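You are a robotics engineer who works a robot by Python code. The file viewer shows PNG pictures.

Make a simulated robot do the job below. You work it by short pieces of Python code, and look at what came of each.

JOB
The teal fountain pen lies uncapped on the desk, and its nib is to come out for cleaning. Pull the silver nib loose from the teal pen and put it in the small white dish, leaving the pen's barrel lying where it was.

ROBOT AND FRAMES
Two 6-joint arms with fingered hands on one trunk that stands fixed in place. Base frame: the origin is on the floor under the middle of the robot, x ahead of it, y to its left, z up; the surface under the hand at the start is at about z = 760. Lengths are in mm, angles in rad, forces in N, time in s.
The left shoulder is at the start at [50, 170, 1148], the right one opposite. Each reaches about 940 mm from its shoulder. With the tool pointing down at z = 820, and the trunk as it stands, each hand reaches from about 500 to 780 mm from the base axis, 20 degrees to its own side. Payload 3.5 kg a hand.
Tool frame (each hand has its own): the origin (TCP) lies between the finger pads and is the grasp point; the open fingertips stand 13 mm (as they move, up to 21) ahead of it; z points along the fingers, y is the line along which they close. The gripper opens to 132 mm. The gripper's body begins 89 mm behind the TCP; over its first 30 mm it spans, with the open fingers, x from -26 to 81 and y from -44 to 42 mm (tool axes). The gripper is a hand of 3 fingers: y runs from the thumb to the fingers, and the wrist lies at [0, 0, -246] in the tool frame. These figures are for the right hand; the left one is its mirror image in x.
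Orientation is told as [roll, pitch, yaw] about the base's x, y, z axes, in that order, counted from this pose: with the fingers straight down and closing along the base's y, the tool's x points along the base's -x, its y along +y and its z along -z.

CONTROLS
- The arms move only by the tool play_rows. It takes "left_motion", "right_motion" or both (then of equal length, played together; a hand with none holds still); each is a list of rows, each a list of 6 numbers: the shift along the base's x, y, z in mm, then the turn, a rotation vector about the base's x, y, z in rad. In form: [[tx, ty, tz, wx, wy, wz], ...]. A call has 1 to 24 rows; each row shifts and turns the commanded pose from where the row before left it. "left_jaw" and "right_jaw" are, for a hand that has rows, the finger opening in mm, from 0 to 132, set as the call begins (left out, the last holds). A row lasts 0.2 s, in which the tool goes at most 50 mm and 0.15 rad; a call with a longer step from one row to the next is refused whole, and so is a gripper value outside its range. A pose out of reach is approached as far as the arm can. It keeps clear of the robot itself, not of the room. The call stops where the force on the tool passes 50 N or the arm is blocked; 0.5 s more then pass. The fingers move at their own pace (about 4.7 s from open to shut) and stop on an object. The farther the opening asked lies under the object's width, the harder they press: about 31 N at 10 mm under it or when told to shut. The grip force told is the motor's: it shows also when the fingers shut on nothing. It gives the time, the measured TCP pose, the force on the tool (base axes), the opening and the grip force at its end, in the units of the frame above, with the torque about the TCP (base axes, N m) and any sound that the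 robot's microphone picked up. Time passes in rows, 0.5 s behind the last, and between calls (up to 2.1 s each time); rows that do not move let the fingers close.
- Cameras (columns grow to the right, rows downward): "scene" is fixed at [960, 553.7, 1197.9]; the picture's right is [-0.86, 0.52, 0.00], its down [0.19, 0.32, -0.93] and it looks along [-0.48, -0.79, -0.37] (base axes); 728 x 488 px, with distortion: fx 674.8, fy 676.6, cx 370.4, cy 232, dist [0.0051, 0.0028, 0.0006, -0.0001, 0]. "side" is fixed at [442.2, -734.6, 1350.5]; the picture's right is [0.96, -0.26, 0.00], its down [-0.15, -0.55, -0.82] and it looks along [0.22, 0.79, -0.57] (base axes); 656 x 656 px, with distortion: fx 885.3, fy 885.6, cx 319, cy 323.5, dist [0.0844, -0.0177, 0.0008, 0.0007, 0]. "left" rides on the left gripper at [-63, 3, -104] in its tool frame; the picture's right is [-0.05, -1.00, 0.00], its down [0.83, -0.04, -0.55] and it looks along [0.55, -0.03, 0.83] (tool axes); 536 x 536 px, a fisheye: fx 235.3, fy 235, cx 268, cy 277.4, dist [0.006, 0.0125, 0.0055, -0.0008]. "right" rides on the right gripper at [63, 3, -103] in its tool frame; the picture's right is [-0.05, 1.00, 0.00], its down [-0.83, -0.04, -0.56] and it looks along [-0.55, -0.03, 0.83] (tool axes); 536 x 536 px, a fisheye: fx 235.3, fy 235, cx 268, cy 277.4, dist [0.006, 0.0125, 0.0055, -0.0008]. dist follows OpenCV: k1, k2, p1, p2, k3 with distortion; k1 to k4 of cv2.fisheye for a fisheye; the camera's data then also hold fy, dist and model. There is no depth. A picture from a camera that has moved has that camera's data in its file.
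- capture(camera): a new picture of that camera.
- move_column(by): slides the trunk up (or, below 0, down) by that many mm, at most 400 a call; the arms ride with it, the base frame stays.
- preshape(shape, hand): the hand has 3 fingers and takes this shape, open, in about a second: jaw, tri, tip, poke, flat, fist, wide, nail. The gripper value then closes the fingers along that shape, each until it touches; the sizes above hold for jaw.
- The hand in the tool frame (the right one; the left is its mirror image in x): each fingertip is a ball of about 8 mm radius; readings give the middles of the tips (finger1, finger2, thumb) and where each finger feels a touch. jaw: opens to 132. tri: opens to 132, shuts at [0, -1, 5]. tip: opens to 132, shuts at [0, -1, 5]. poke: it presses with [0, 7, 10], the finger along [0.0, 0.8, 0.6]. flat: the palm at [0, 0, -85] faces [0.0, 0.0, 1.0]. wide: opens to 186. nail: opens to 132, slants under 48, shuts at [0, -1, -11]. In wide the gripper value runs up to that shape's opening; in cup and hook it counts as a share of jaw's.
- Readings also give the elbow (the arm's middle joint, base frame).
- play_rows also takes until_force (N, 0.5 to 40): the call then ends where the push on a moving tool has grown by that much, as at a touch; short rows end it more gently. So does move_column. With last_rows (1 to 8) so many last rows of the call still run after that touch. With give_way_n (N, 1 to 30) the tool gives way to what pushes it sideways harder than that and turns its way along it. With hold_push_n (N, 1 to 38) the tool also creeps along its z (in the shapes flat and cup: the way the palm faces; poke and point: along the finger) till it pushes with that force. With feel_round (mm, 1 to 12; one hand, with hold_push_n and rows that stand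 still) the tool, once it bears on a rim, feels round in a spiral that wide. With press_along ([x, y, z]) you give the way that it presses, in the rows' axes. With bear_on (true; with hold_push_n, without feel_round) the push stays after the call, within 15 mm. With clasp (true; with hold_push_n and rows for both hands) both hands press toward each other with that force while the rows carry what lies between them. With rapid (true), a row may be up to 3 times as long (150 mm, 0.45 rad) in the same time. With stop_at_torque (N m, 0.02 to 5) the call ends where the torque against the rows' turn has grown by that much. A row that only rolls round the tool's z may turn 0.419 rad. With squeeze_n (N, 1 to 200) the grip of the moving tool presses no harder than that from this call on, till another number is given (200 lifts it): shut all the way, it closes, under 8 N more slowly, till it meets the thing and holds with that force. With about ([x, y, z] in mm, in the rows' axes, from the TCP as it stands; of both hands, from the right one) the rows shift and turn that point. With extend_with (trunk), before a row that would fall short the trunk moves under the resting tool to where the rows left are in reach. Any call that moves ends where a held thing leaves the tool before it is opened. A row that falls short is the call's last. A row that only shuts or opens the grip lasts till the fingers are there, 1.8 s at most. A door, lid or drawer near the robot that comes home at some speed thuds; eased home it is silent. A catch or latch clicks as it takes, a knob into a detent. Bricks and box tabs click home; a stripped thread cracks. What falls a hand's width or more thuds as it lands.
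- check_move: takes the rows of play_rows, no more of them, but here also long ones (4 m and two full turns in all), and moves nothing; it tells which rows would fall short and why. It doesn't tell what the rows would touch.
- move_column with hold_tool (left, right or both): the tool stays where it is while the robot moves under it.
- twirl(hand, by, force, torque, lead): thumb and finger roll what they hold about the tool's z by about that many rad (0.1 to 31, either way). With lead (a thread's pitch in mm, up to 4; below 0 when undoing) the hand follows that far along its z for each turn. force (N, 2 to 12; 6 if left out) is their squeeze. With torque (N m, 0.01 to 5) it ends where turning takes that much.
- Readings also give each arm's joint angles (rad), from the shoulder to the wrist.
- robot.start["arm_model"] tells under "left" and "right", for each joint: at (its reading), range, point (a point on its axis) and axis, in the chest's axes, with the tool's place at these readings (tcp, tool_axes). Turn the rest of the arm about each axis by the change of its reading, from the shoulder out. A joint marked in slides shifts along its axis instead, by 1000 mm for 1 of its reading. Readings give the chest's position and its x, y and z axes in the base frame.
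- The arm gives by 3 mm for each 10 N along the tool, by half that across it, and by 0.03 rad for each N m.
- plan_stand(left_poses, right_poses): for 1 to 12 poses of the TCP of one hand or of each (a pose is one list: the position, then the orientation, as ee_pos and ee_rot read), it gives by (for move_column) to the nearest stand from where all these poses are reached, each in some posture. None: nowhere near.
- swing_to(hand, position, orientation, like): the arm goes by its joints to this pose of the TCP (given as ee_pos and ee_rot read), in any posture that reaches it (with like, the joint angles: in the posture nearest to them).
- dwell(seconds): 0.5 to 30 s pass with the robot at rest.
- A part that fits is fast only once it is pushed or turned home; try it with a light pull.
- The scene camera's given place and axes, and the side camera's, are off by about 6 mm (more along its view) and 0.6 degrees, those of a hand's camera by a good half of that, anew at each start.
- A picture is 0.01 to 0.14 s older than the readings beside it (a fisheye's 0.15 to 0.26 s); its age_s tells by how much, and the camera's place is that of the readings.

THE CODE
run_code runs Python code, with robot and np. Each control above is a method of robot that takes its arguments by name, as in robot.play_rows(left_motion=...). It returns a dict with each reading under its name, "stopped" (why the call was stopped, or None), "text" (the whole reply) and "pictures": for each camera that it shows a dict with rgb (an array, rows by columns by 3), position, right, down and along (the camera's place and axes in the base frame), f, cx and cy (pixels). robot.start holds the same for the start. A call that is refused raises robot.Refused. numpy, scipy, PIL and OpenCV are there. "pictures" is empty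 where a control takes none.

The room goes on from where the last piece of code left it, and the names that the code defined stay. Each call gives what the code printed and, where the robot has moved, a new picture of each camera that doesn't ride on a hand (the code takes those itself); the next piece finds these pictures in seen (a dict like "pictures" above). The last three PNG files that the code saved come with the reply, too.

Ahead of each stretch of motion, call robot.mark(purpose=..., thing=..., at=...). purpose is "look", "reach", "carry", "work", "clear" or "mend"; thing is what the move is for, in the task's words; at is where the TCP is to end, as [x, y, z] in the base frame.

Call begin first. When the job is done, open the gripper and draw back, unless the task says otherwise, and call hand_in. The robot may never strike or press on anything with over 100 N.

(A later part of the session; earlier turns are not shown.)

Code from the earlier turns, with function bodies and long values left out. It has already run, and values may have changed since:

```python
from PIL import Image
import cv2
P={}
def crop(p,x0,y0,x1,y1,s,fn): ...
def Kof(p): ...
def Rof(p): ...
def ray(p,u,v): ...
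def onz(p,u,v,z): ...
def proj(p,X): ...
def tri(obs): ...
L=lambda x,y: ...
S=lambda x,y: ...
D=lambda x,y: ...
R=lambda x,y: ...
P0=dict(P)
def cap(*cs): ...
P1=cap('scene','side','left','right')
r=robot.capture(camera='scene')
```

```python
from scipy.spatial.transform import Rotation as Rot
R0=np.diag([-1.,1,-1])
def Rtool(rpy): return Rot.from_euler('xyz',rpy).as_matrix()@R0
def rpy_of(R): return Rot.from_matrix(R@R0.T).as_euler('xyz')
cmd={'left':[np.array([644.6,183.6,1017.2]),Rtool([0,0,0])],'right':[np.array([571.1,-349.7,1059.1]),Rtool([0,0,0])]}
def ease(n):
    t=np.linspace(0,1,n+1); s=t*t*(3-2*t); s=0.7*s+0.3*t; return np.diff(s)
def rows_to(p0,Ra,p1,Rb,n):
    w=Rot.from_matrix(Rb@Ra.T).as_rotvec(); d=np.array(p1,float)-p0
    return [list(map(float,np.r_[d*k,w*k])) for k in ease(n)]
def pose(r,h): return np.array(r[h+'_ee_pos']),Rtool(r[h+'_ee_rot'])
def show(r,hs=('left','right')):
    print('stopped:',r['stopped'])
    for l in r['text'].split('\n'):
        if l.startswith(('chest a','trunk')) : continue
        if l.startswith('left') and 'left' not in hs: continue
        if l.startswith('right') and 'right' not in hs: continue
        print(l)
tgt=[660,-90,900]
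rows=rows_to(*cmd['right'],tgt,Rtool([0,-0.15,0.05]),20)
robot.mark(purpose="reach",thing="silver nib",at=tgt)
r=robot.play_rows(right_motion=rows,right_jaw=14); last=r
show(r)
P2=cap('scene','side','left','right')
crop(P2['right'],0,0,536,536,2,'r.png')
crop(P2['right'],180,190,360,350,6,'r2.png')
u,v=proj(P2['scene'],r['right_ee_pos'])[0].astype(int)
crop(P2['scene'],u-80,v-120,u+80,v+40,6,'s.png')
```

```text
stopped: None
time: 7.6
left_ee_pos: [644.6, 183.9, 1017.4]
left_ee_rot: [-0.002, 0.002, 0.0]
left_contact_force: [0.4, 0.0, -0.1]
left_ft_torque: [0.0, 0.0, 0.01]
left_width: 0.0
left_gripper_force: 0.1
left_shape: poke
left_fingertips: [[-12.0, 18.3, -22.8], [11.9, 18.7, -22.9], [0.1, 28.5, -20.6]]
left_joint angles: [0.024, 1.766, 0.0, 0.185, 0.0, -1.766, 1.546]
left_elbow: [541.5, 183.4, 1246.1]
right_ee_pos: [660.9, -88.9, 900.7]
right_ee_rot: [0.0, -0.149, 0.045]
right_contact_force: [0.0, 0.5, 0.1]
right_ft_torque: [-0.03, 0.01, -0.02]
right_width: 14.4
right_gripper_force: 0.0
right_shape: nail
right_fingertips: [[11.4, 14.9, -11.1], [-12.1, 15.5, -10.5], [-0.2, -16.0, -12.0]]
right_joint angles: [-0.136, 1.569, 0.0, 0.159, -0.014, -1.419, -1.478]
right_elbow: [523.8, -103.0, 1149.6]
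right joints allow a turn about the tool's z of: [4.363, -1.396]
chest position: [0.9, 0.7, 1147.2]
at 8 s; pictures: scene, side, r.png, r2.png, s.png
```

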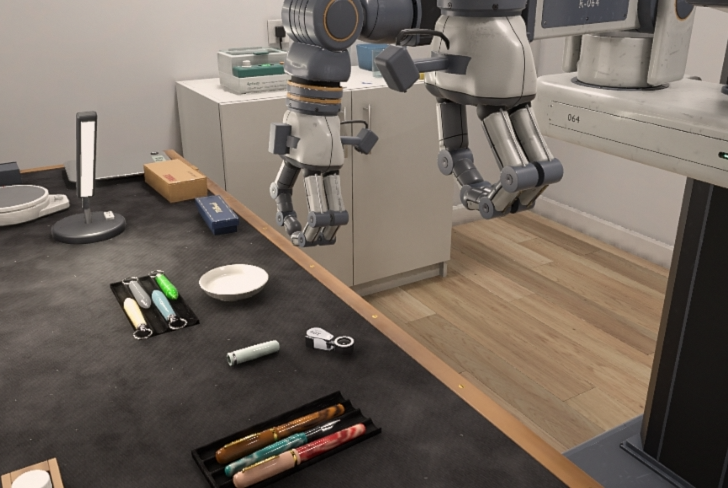

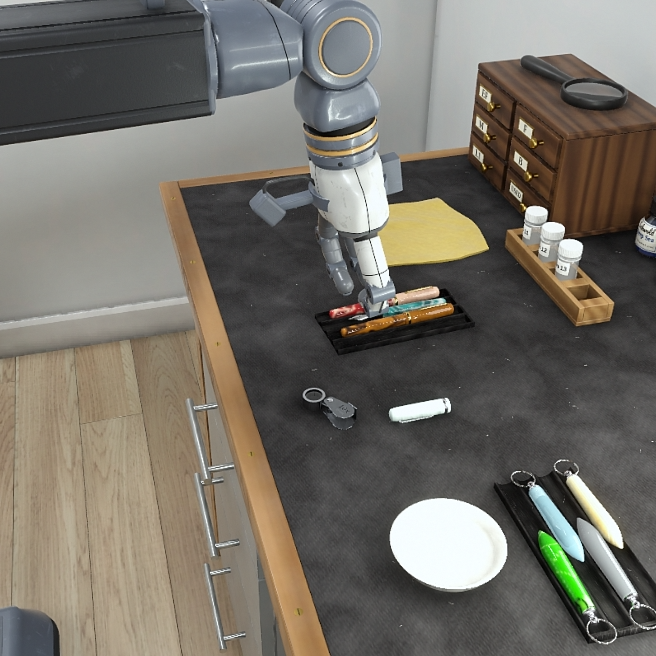

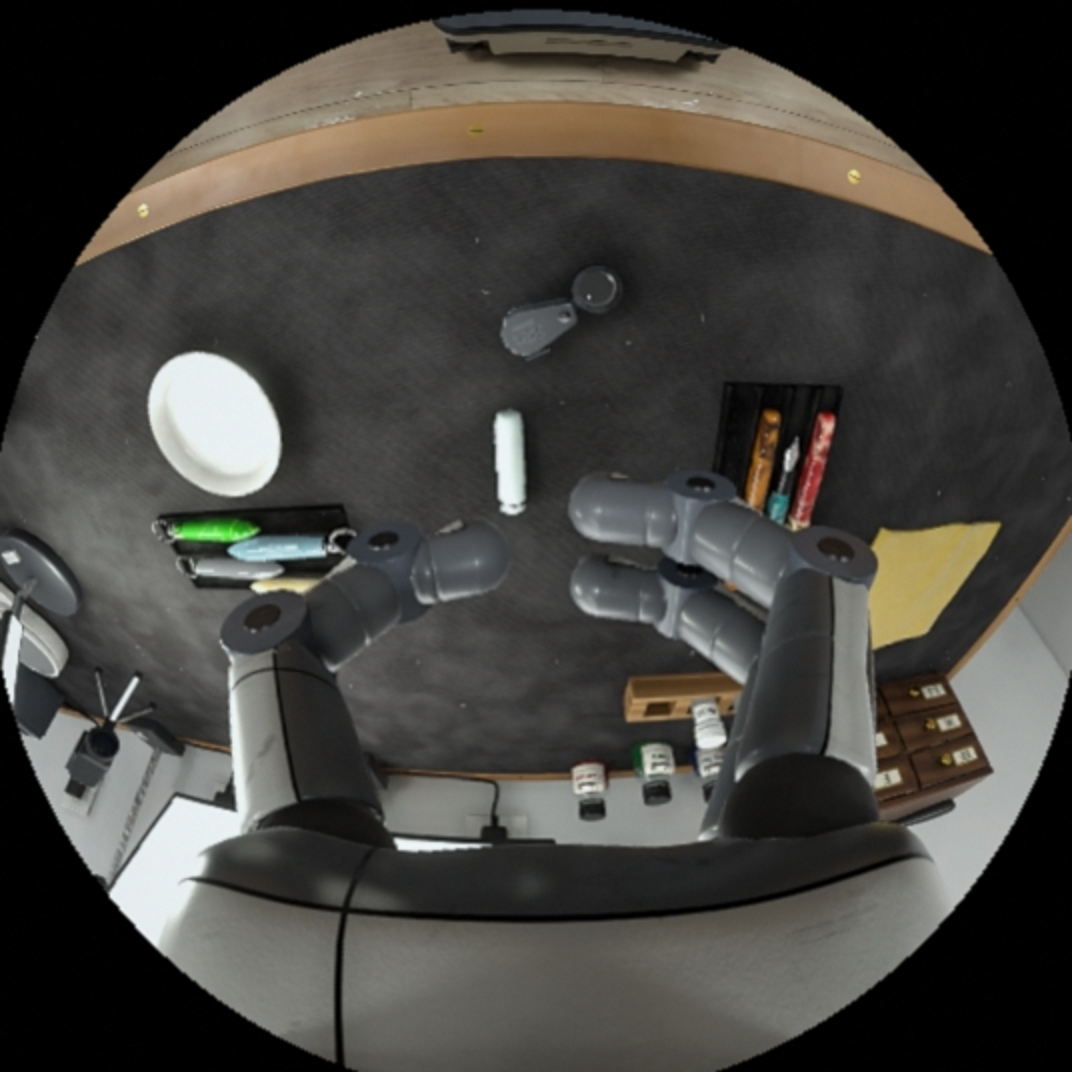

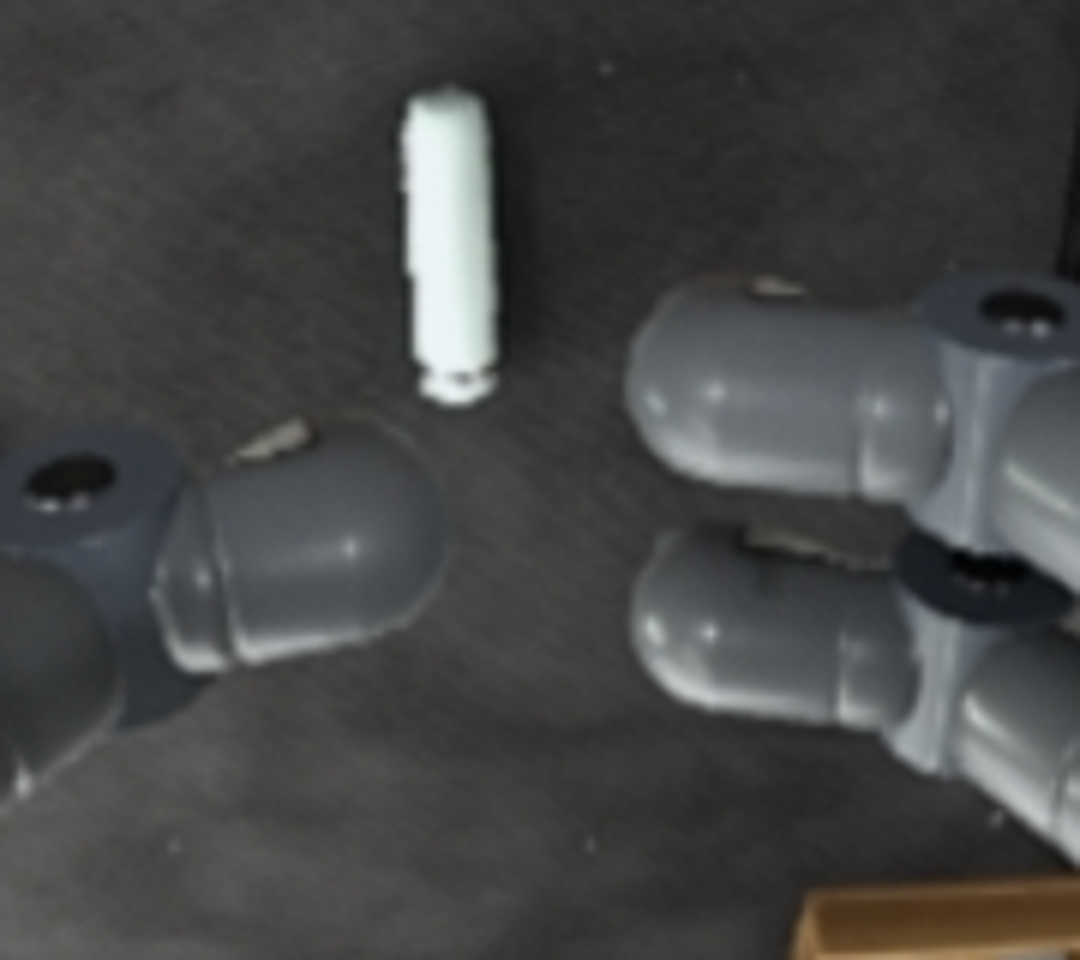

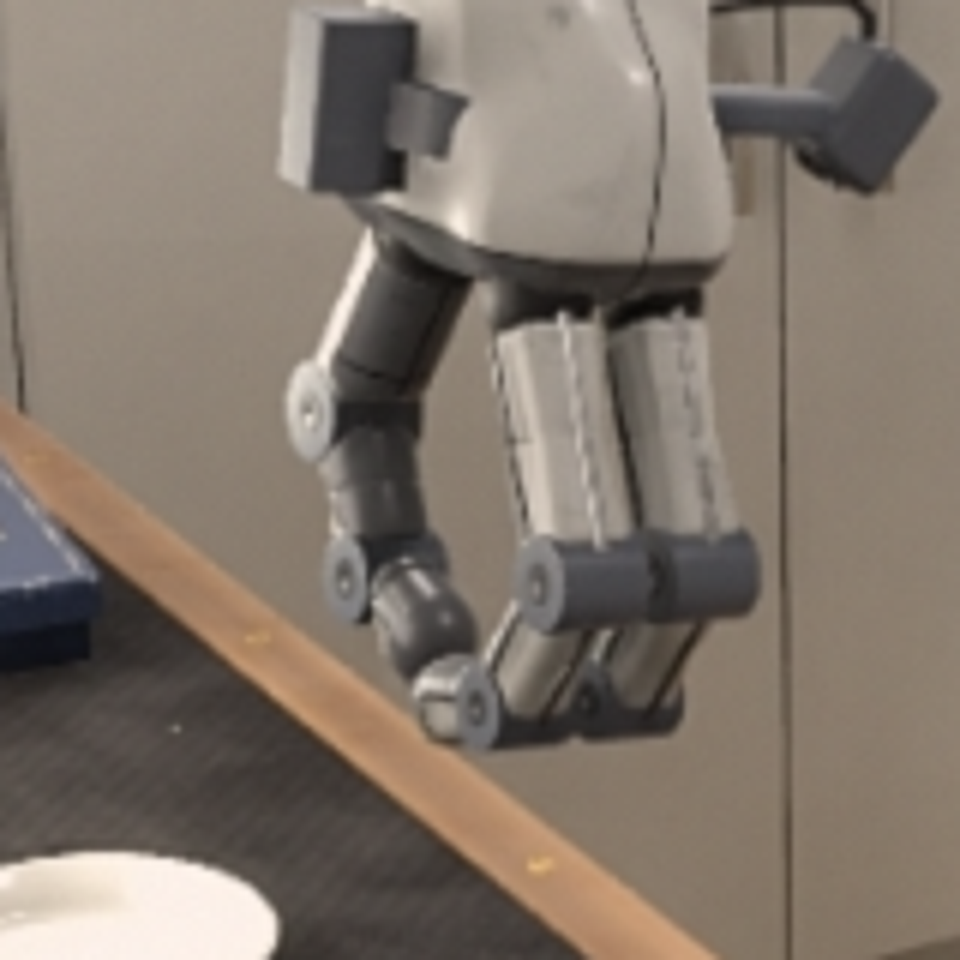

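```python
pR,RR=pose(last,'right')
tips=np.array(last['right_fingertips'])@RR.T+pR
print((proj(P2['right'],tips)+.5-[180,190])*6)
for uv in [(280,78),(280,50),(150,92),(420,96)]: print(onz(P2['right'],*uv,760).round(0))
crop(P2['right'],350,180,430,270,12,'r.png')
crop(P2['side'],305,275,485,365,6,'s.png')
crop(P2['left'],300,40,536,280,4.5,'l.png')
```

```text
[[719.81711098 401.94298818]
 [719.78001475 644.30930649]
 [325.63473805 553.74311959]]
[560. -77. 760.]
[534. -77. 760.]
[ 560. -198.  760.]
[557.  62. 760.]
at 8 s; pictures: r.png, s.png, l.png
```

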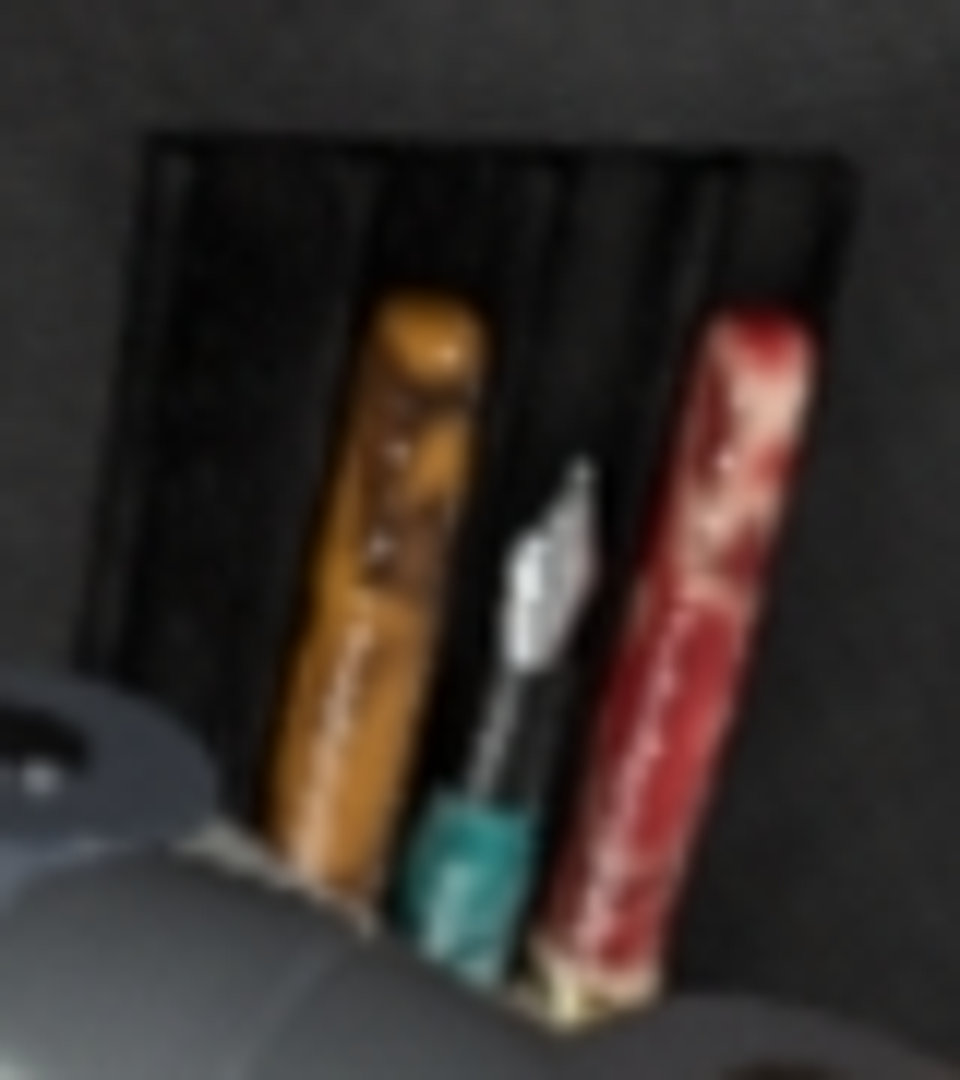

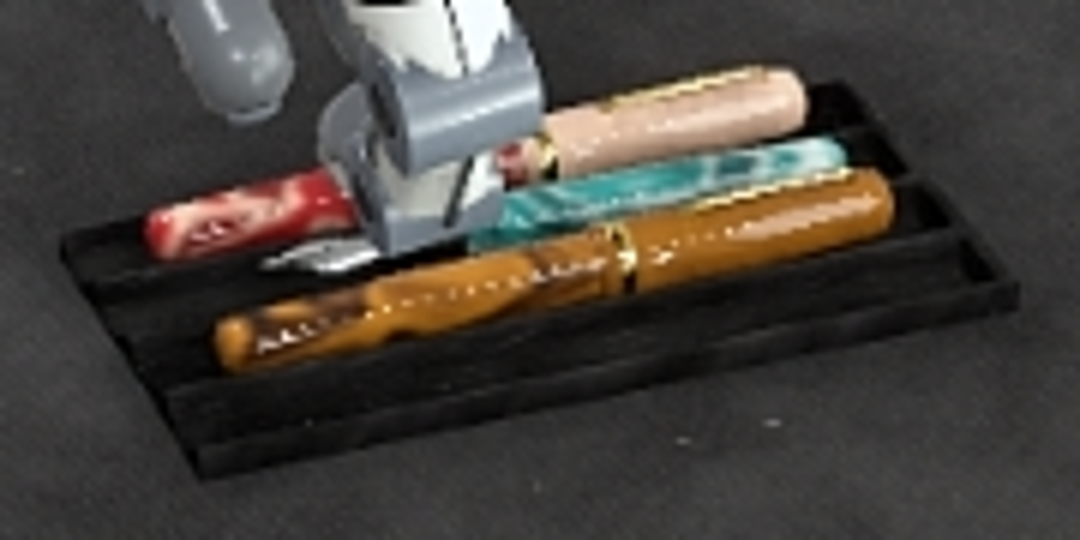

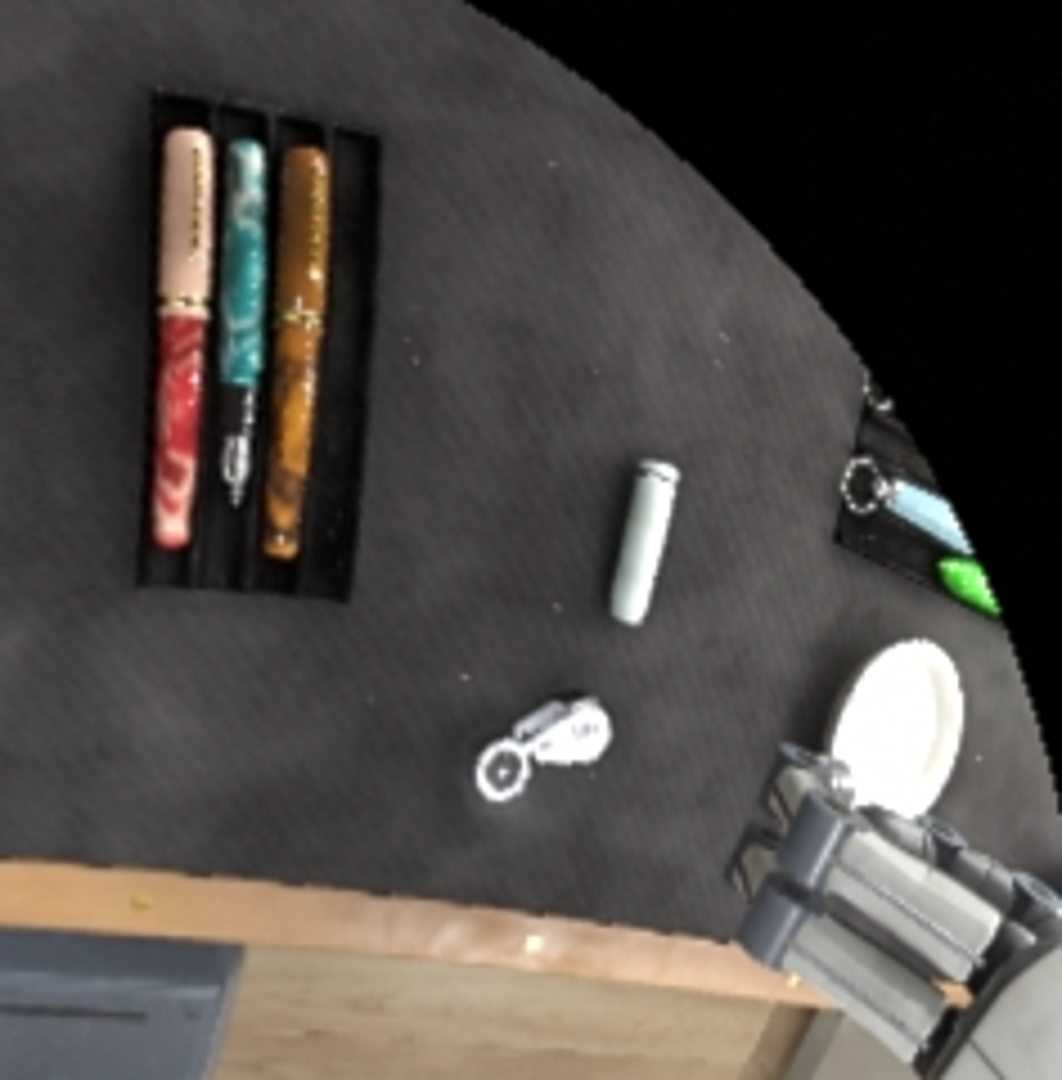

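```python
def axes(yaw): return np.array([np.cos(yaw),np.sin(yaw),0]),np.array([-np.sin(yaw),np.cos(yaw),0]),np.array([0,0,1.])
def Rpinch(yaw,th,ph,roll=0):
    u,v,w=axes(yaw)
    T=np.array([[np.cos(ph),-np.sin(ph),0],[np.sin(ph),np.cos(ph),0],[0,0,1]]).T
    B=np.array([-np.cos(th)*u-np.sin(th)*w,v,np.sin(th)*u-np.cos(th)*w]).T
    return Rot.from_rotvec(u*roll).as_matrix()@B@T.T
yaw=0.082
RL=Rtool([0,-0.35,yaw]); ballL=np.array([12,30.5,5])
RRp=Rpinch(yaw,np.radians(50),np.radians(30),-0.06); Mt=np.array([6,0,4.5])
tL=np.array([775,70.3,822])-RL@ballL
tR=np.array([612,57,790])-RRp@Mt
print(tL,tR,rpy_of(RRp))
for nm,q in dict(cam=[63,3,-103],c1=[83,-14,-95],c2=[83,18,-95],c3=[88,-14,-120],wrist=[0,0,-246],box=[-55,0,-110],thumb=[0,-20,4],f1=[12,20,5],f2=[-12,20,5]).items(): print(nm,(tR+RRp@q).round(0))
print('Lwrist',tL+RL@[0,0,-246])
cmd['right']=[np.array(tgt,float),Rtool([0,-0.15,0.05])]
rl=rows_to(*cmd['left'],tL,RL,20); rr=rows_to(*cmd['right'],tR,RRp,20)
print(robot.check_move(left_motion=rl,right_motion=rr)['text'])
u,v,w=axes(yaw)
ex_l=[[0,0,-40,0,0,0],list(np.r_[-57*u,0,0,0]),[0]*6,[0]*6]
ex_r=[[0]*6,[0]*6,list(np.r_[47*u-19*w,0,0,0]),list(np.r_[-30*u,0,0,0])]
print(robot.check_move(left_motion=rl+ex_l,right_motion=rr+ex_r)['text'])
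```

```text
[787.02406573  40.68536017 830.81163725] [612.10470762  54.41743135 797.04055221] [ 0.47552953 -0.76453595 -0.60787084]
cam [497.  81. 821.]
c1 [487.  74. 796.]
c2 [495. 103. 806.]
c3 [465.  75. 808.]
wrist [424.  48. 955.]
box [560.  29. 906.]
thumb [610.  36. 788.]
f1 [614.  78. 792.]
f2 [628.  68. 809.]
Lwrist [ 702.95464054   33.77617457 1061.89732461]
every row is in reach
left fingertips at the last pose, as now bent (base frame): [[788.0, 60.0, 858.0], [765.0, 58.0, 849.0], [777.0, 70.0, 851.0]]
right fingertips at the last pose, as now bent (base frame): [[600.0, 73.0, 802.0], [614.0, 64.0, 819.0], [599.0, 40.0, 801.0]]
every row is in reach
left fingertips at the last pose, as now bent (base frame): [[731.0, 55.0, 818.0], [709.0, 53.0, 809.0], [720.0, 65.0, 811.0]]
right fingertips at the last pose, as now bent (base frame): [[617.0, 75.0, 783.0], [631.0, 65.0, 800.0], [616.0, 42.0, 782.0]]
at 8 s; pictures: scene, side
```

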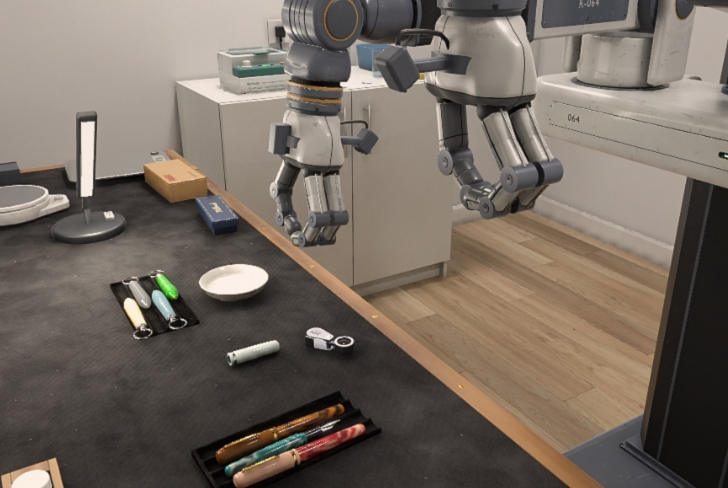

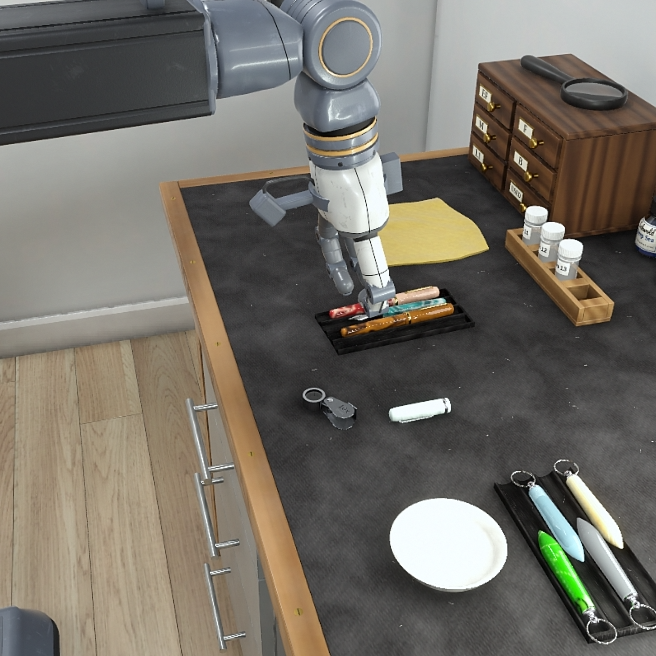

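```python
robot.mark(purpose="reach",thing="teal pen's barrel",at=[float(x) for x in tL])
r=robot.preshape(shape='jaw',hand='left'); print(r['left_fingertips'],r['left_width'])
r=robot.preshape(shape='tip',hand='right'); print(r['right_fingertips'],r['right_width'])
assert r['left_width']>40
r=robot.play_rows(left_motion=rl,right_motion=rr,left_jaw=45,right_jaw=20); last=r
cmd['left']=[tL.copy(),RL]; cmd['right']=[tR.copy(),RRp]
show(r)
P3=cap('scene','side','left','right'); r3=r
crop(P3['right'],0,0,536,536,2,'r.png')
crop(P3['left'],0,0,536,536,2,'l.png')
```

```text
[[-11.9, 77.0, 3.6], [11.3, 77.4, 4.6], [0.0, -74.5, 4.9]] 132.0
[[12.7, 71.8, 5.5], [-12.7, 70.4, 5.5], [-0.3, -74.2, 3.6]] 123.4
stopped: None
time: 14.8
left_ee_pos: [784.6, 42.4, 832.3]
left_ee_rot: [0.0, -0.348, 0.075]
left_contact_force: [-0.2, -0.2, 0.7]
left_ft_torque: [0.0, 0.04, -0.03]
left_width: 45.3
left_gripper_force: 0.1
left_shape: jaw
left_fingertips: [[-11.6, 30.8, 4.6], [12.7, 29.9, 4.5], [-0.2, -30.9, 4.5]]
left_joint angles: [-0.204, 1.447, 0.0, 0.25, -0.106, -1.112, 1.883]
left_elbow: [602.6, 56.6, 1078.5]
right_ee_pos: [612.2, 53.9, 799.1]
right_ee_rot: [0.472, -0.764, -0.608]
right_contact_force: [-0.9, -0.4, 0.3]
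right_ft_torque: [-0.03, -0.02, -0.04]
right_width: 19.9
right_gripper_force: 0.1
right_shape: tip
right_fingertips: [[12.6, 17.6, 5.2], [-12.1, 17.9, 4.8], [-0.1, -19.3, 4.2]]
right_joint angles: [-0.531, 1.159, 0.0, 0.052, -0.853, -0.51, -0.002]
right_elbow: [341.2, -0.1, 999.7]
left joints allow a turn about the tool's z of: [4.887, -1.047]
right joints allow a turn about the tool's z of: [2.967, -2.967]
chest position: [0.7, 0.7, 1147.2]
at 15 s; pictures: scene, side, r.png, l.png
```

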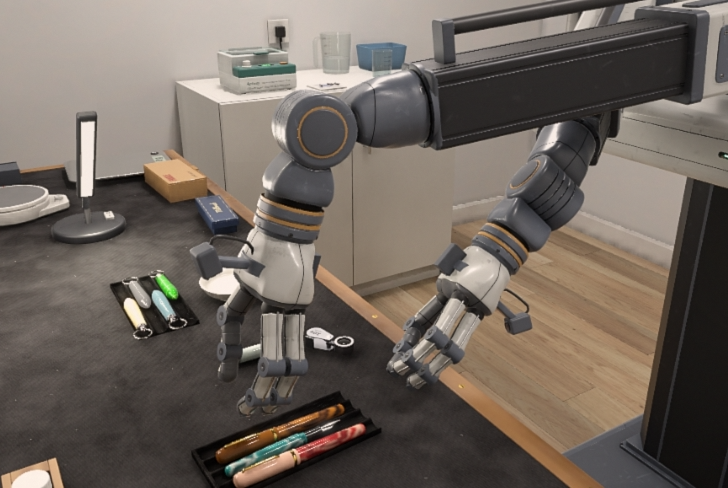

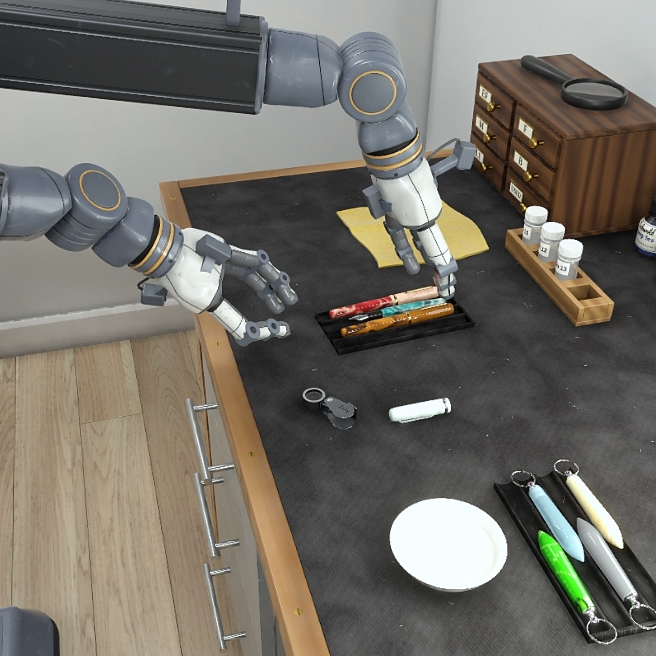

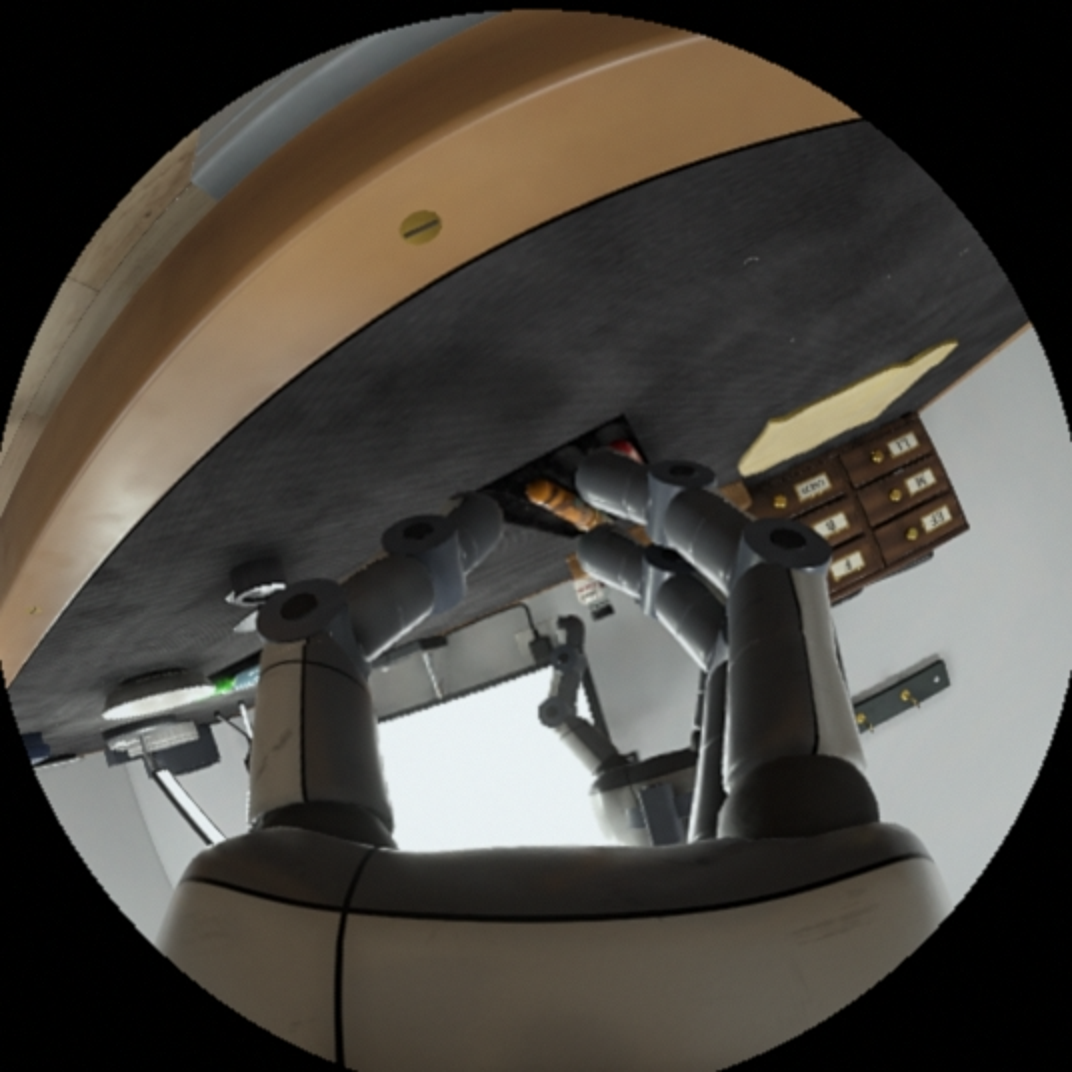

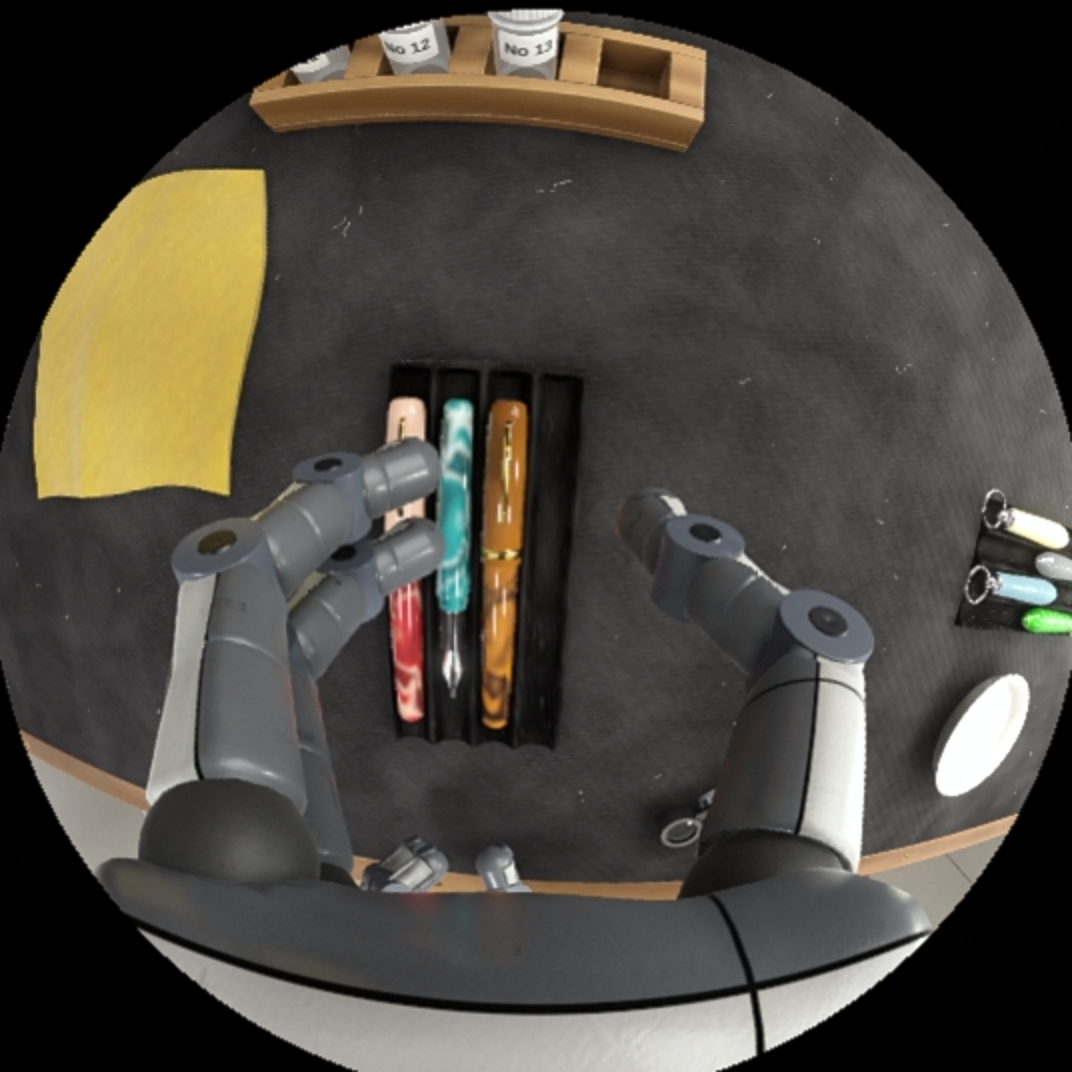

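```python
def crop(p,x0,y0,x1,y1,s,fn,g=1.0,marks=None):
    a=(255*(p['rgb']/255.)**g).astype(np.uint8)
    im=np.array(Image.fromarray(a).crop((x0,y0,x1,y1)).resize((int((x1-x0)*s),int((y1-y0)*s)),Image.BICUBIC))
    for m in (marks or []):
        c=((np.array(m[:2])+.5-[x0,y0])*s).round().astype(int)
        cv2.circle(im,tuple(int(k) for k in c),int(m[2]*s) if len(m)>2 else 3,(0,255,0),1)
    Image.fromarray(im).save(fn)
# camera mount in tool frame from start
mount={}
for h in ('left','right'):
    p,Rm=pose(robot.start,h); c=P0[h]
    mount[h]=(Rm.T@(c['position']-p),Rof(c)@Rm)
def pose_from_cam(c,h):
    Rm=Rof(c).T@mount[h][1]; return c['position']-Rm@mount[h][0],Rm
for h in ('left','right'):
    p,Rm=pose_from_cam(P3[h],h); print(h,p.round(1),rpy_of(Rm).round(3))
def tipmarks(c,r,h,pp=None):
    p,Rm=pp or pose(r,h); T=np.array(r[h+'_fingertips'])@Rm.T+p
    return [(*proj(c,t)[0],c['f']*rad/np.linalg.norm(t-c['position'])) for t,rad in zip(T,(8,8,9))]
crop(P3['left'],170,170,350,290,7,'l.png',0.7,tipmarks(P3['left'],r3,'left',pose_from_cam(P3['left'],'left')))
crop(P3['left'],185,265,295,385,9,'l2.png',0.6)
crop(P3['right'],205,190,345,310,8,'r.png',0.6,tipmarks(P3['right'],r3,'right',pose_from_cam(P3['right'],'right')))
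```

```text
left [785.2  40.9 831.4] [-0.003 -0.347  0.078]
right [610.4  55.3 797.7] [ 0.472 -0.762 -0.604]
at 15 s; pictures: l.png, l2.png, r.png
```

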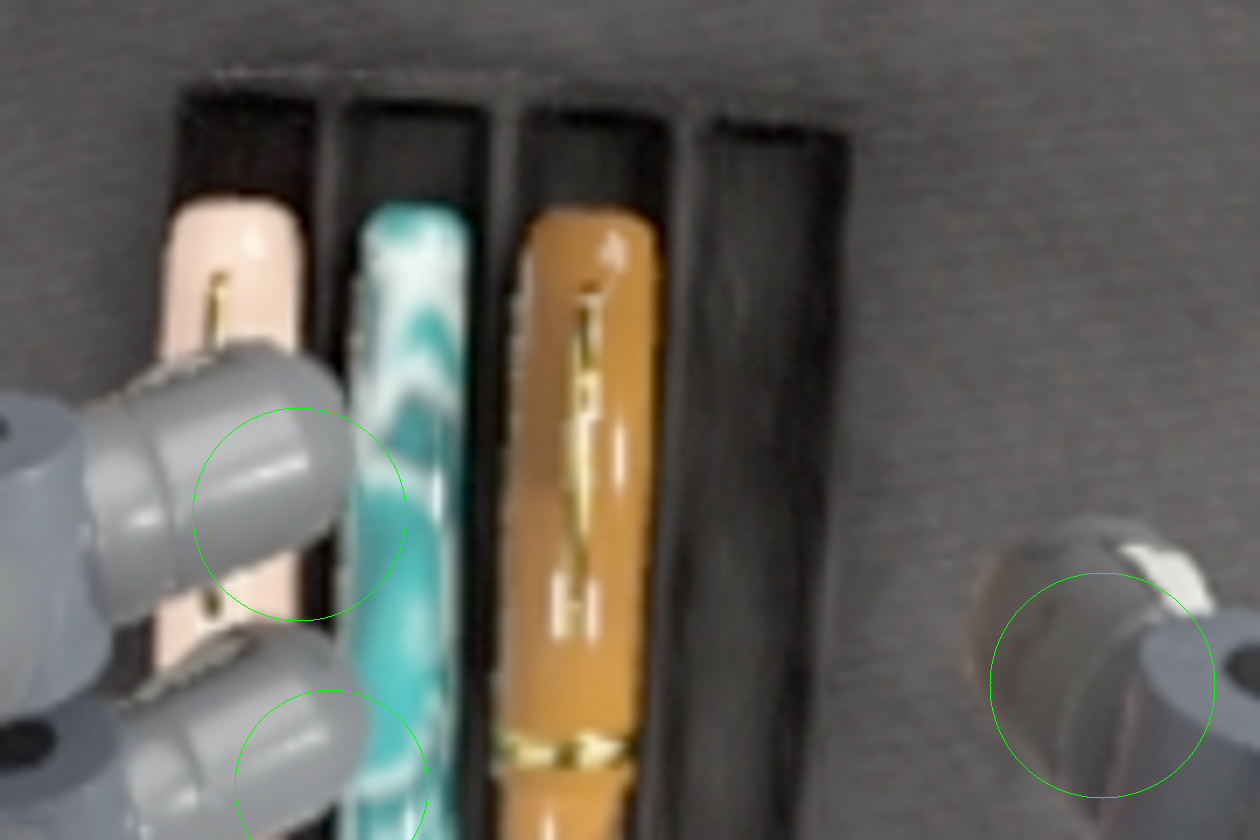

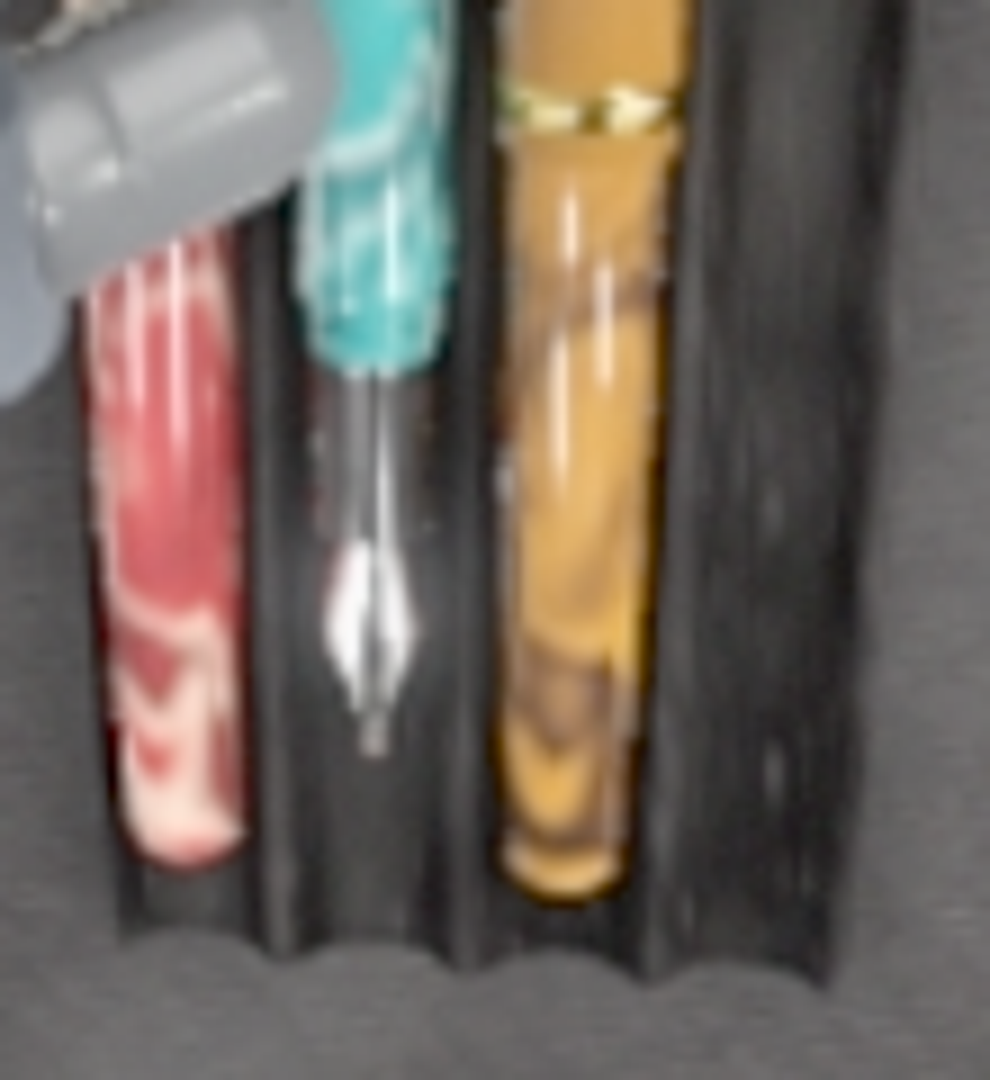

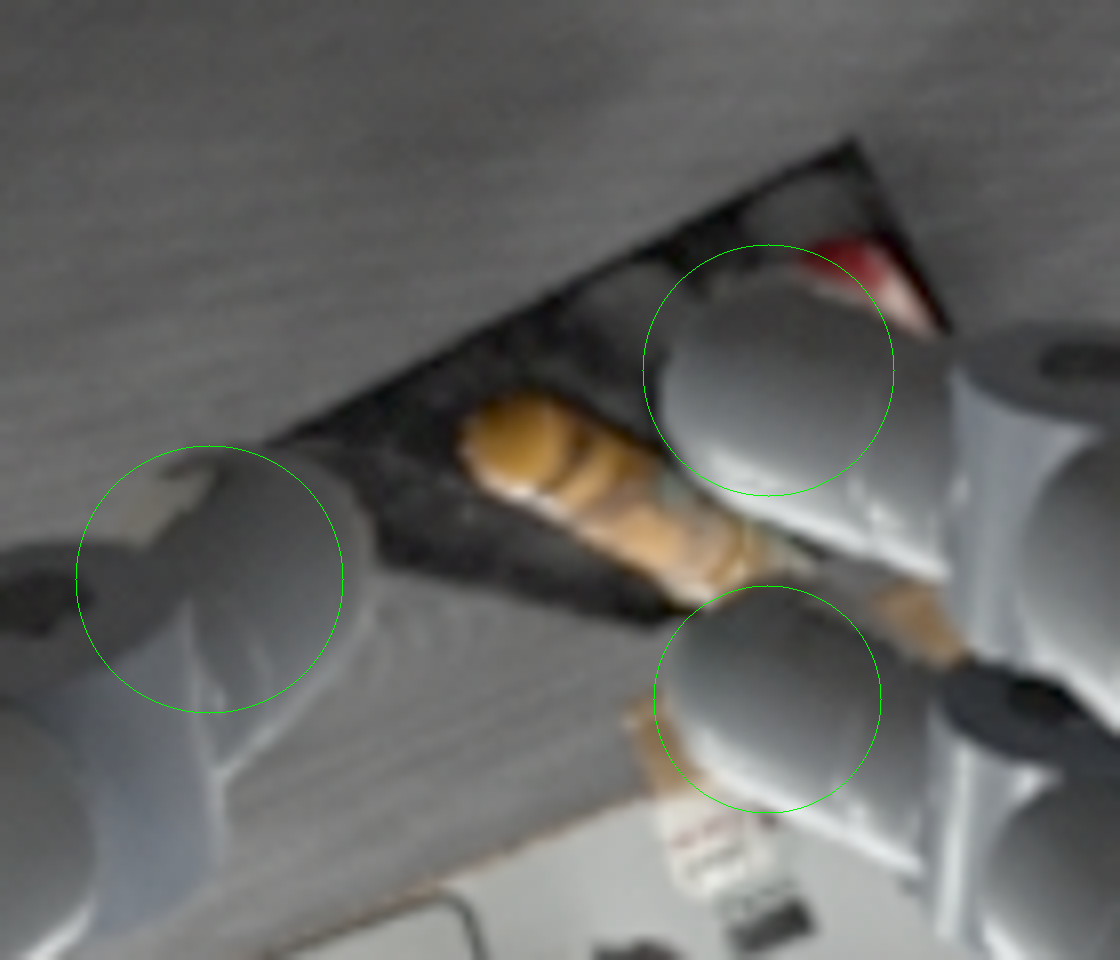

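```python
views={'L0':P1['left'],'L3':P3['left'],'R0':P0['right'],'R2':P2['right'],'R3':P3['right'],'S':P0['scene'],'D':P3['side']}
camof={'L0':'left','L3':'left','R0':'right','R2':'right','R3':'right','S':'scene','D':'side'}
# predicted screw positions
sc=[onz(P2['right'],u/2-.5,v/2-.5,760) for u,v in [(143,211),(476,131),(853,177)]]
sc+= [onz(P1['left'],u/2-.5,v/2-.5,760) for u,v in [(443,470),(254,469)]]
sc+= [onz(P0['right'],u/2-.5,v/2-.5,760) for u,v in [(380,336)]]
sc+= [onz(P1['left'],u/2-.5,v/2-.5,761) for u,v in [(340,208),(555,186)]]+[onz(P3['left'],132,85,761)]
print(np.round(sc))
def sheet(points,vs,fn,h=10,s=7):
    W=2*h*s; im=np.zeros((W*len(vs),W*len(points),3),np.uint8); org={}
    for i,k in enumerate(vs):
        p=views[k]
        for j,X in enumerate(points):
            if (X-p['position'])@p['along']<0: continue
            u,v=proj(p,X)[0].round().astype(int)
            if not(0<=u<p['rgb'].shape[1] and 0<=v<p['rgb'].shape[0]): continue
            t=np.array(Image.fromarray(p['rgb']).crop((u-h,v-h,u+h,v+h)).resize((W,W),Image.BICUBIC))
            t[0]=255;t[:,0]=255
            im[i*W:(i+1)*W,j*W:(j+1)*W]=t; org[i,j]=(k,u-h,v-h)
    Image.fromarray(im).save(fn); return org
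views['D2']=P2['side'];camof['D2']='side'
org=sheet(sc,['L0','L3','R0','R2','R3','S','D2'],'sheet.png')
crop(P3['scene'],200,320,450,430,5,'s.png',0.7,tipmarks(P3['scene'],r3,'left',pose_from_cam(P3['left'],'left'))+tipmarks(P3['scene'],r3,'right',pose_from_cam(P3['right'],'right')))
crop(P3['side'],230,240,480,360,5,'d.png',0.7,tipmarks(P3['side'],r3,'left',pose_from_cam(P3['left'],'left'))+tipmarks(P3['side'],r3,'right',pose_from_cam(P3['right'],'right')))
```

```text
[[ 547. -295.  760.]
 [ 547. -114.  760.]
 [ 547.   68.  760.]
 [ 550.  260.  760.]
 [ 551.  444.  760.]
 [ 546. -482.  760.]
 [ 767.  336.  761.]
 [ 778.  180.  761.]
 [ 933.  189.  761.]]
at 15 s; pictures: sheet.png, s.png, d.png
```

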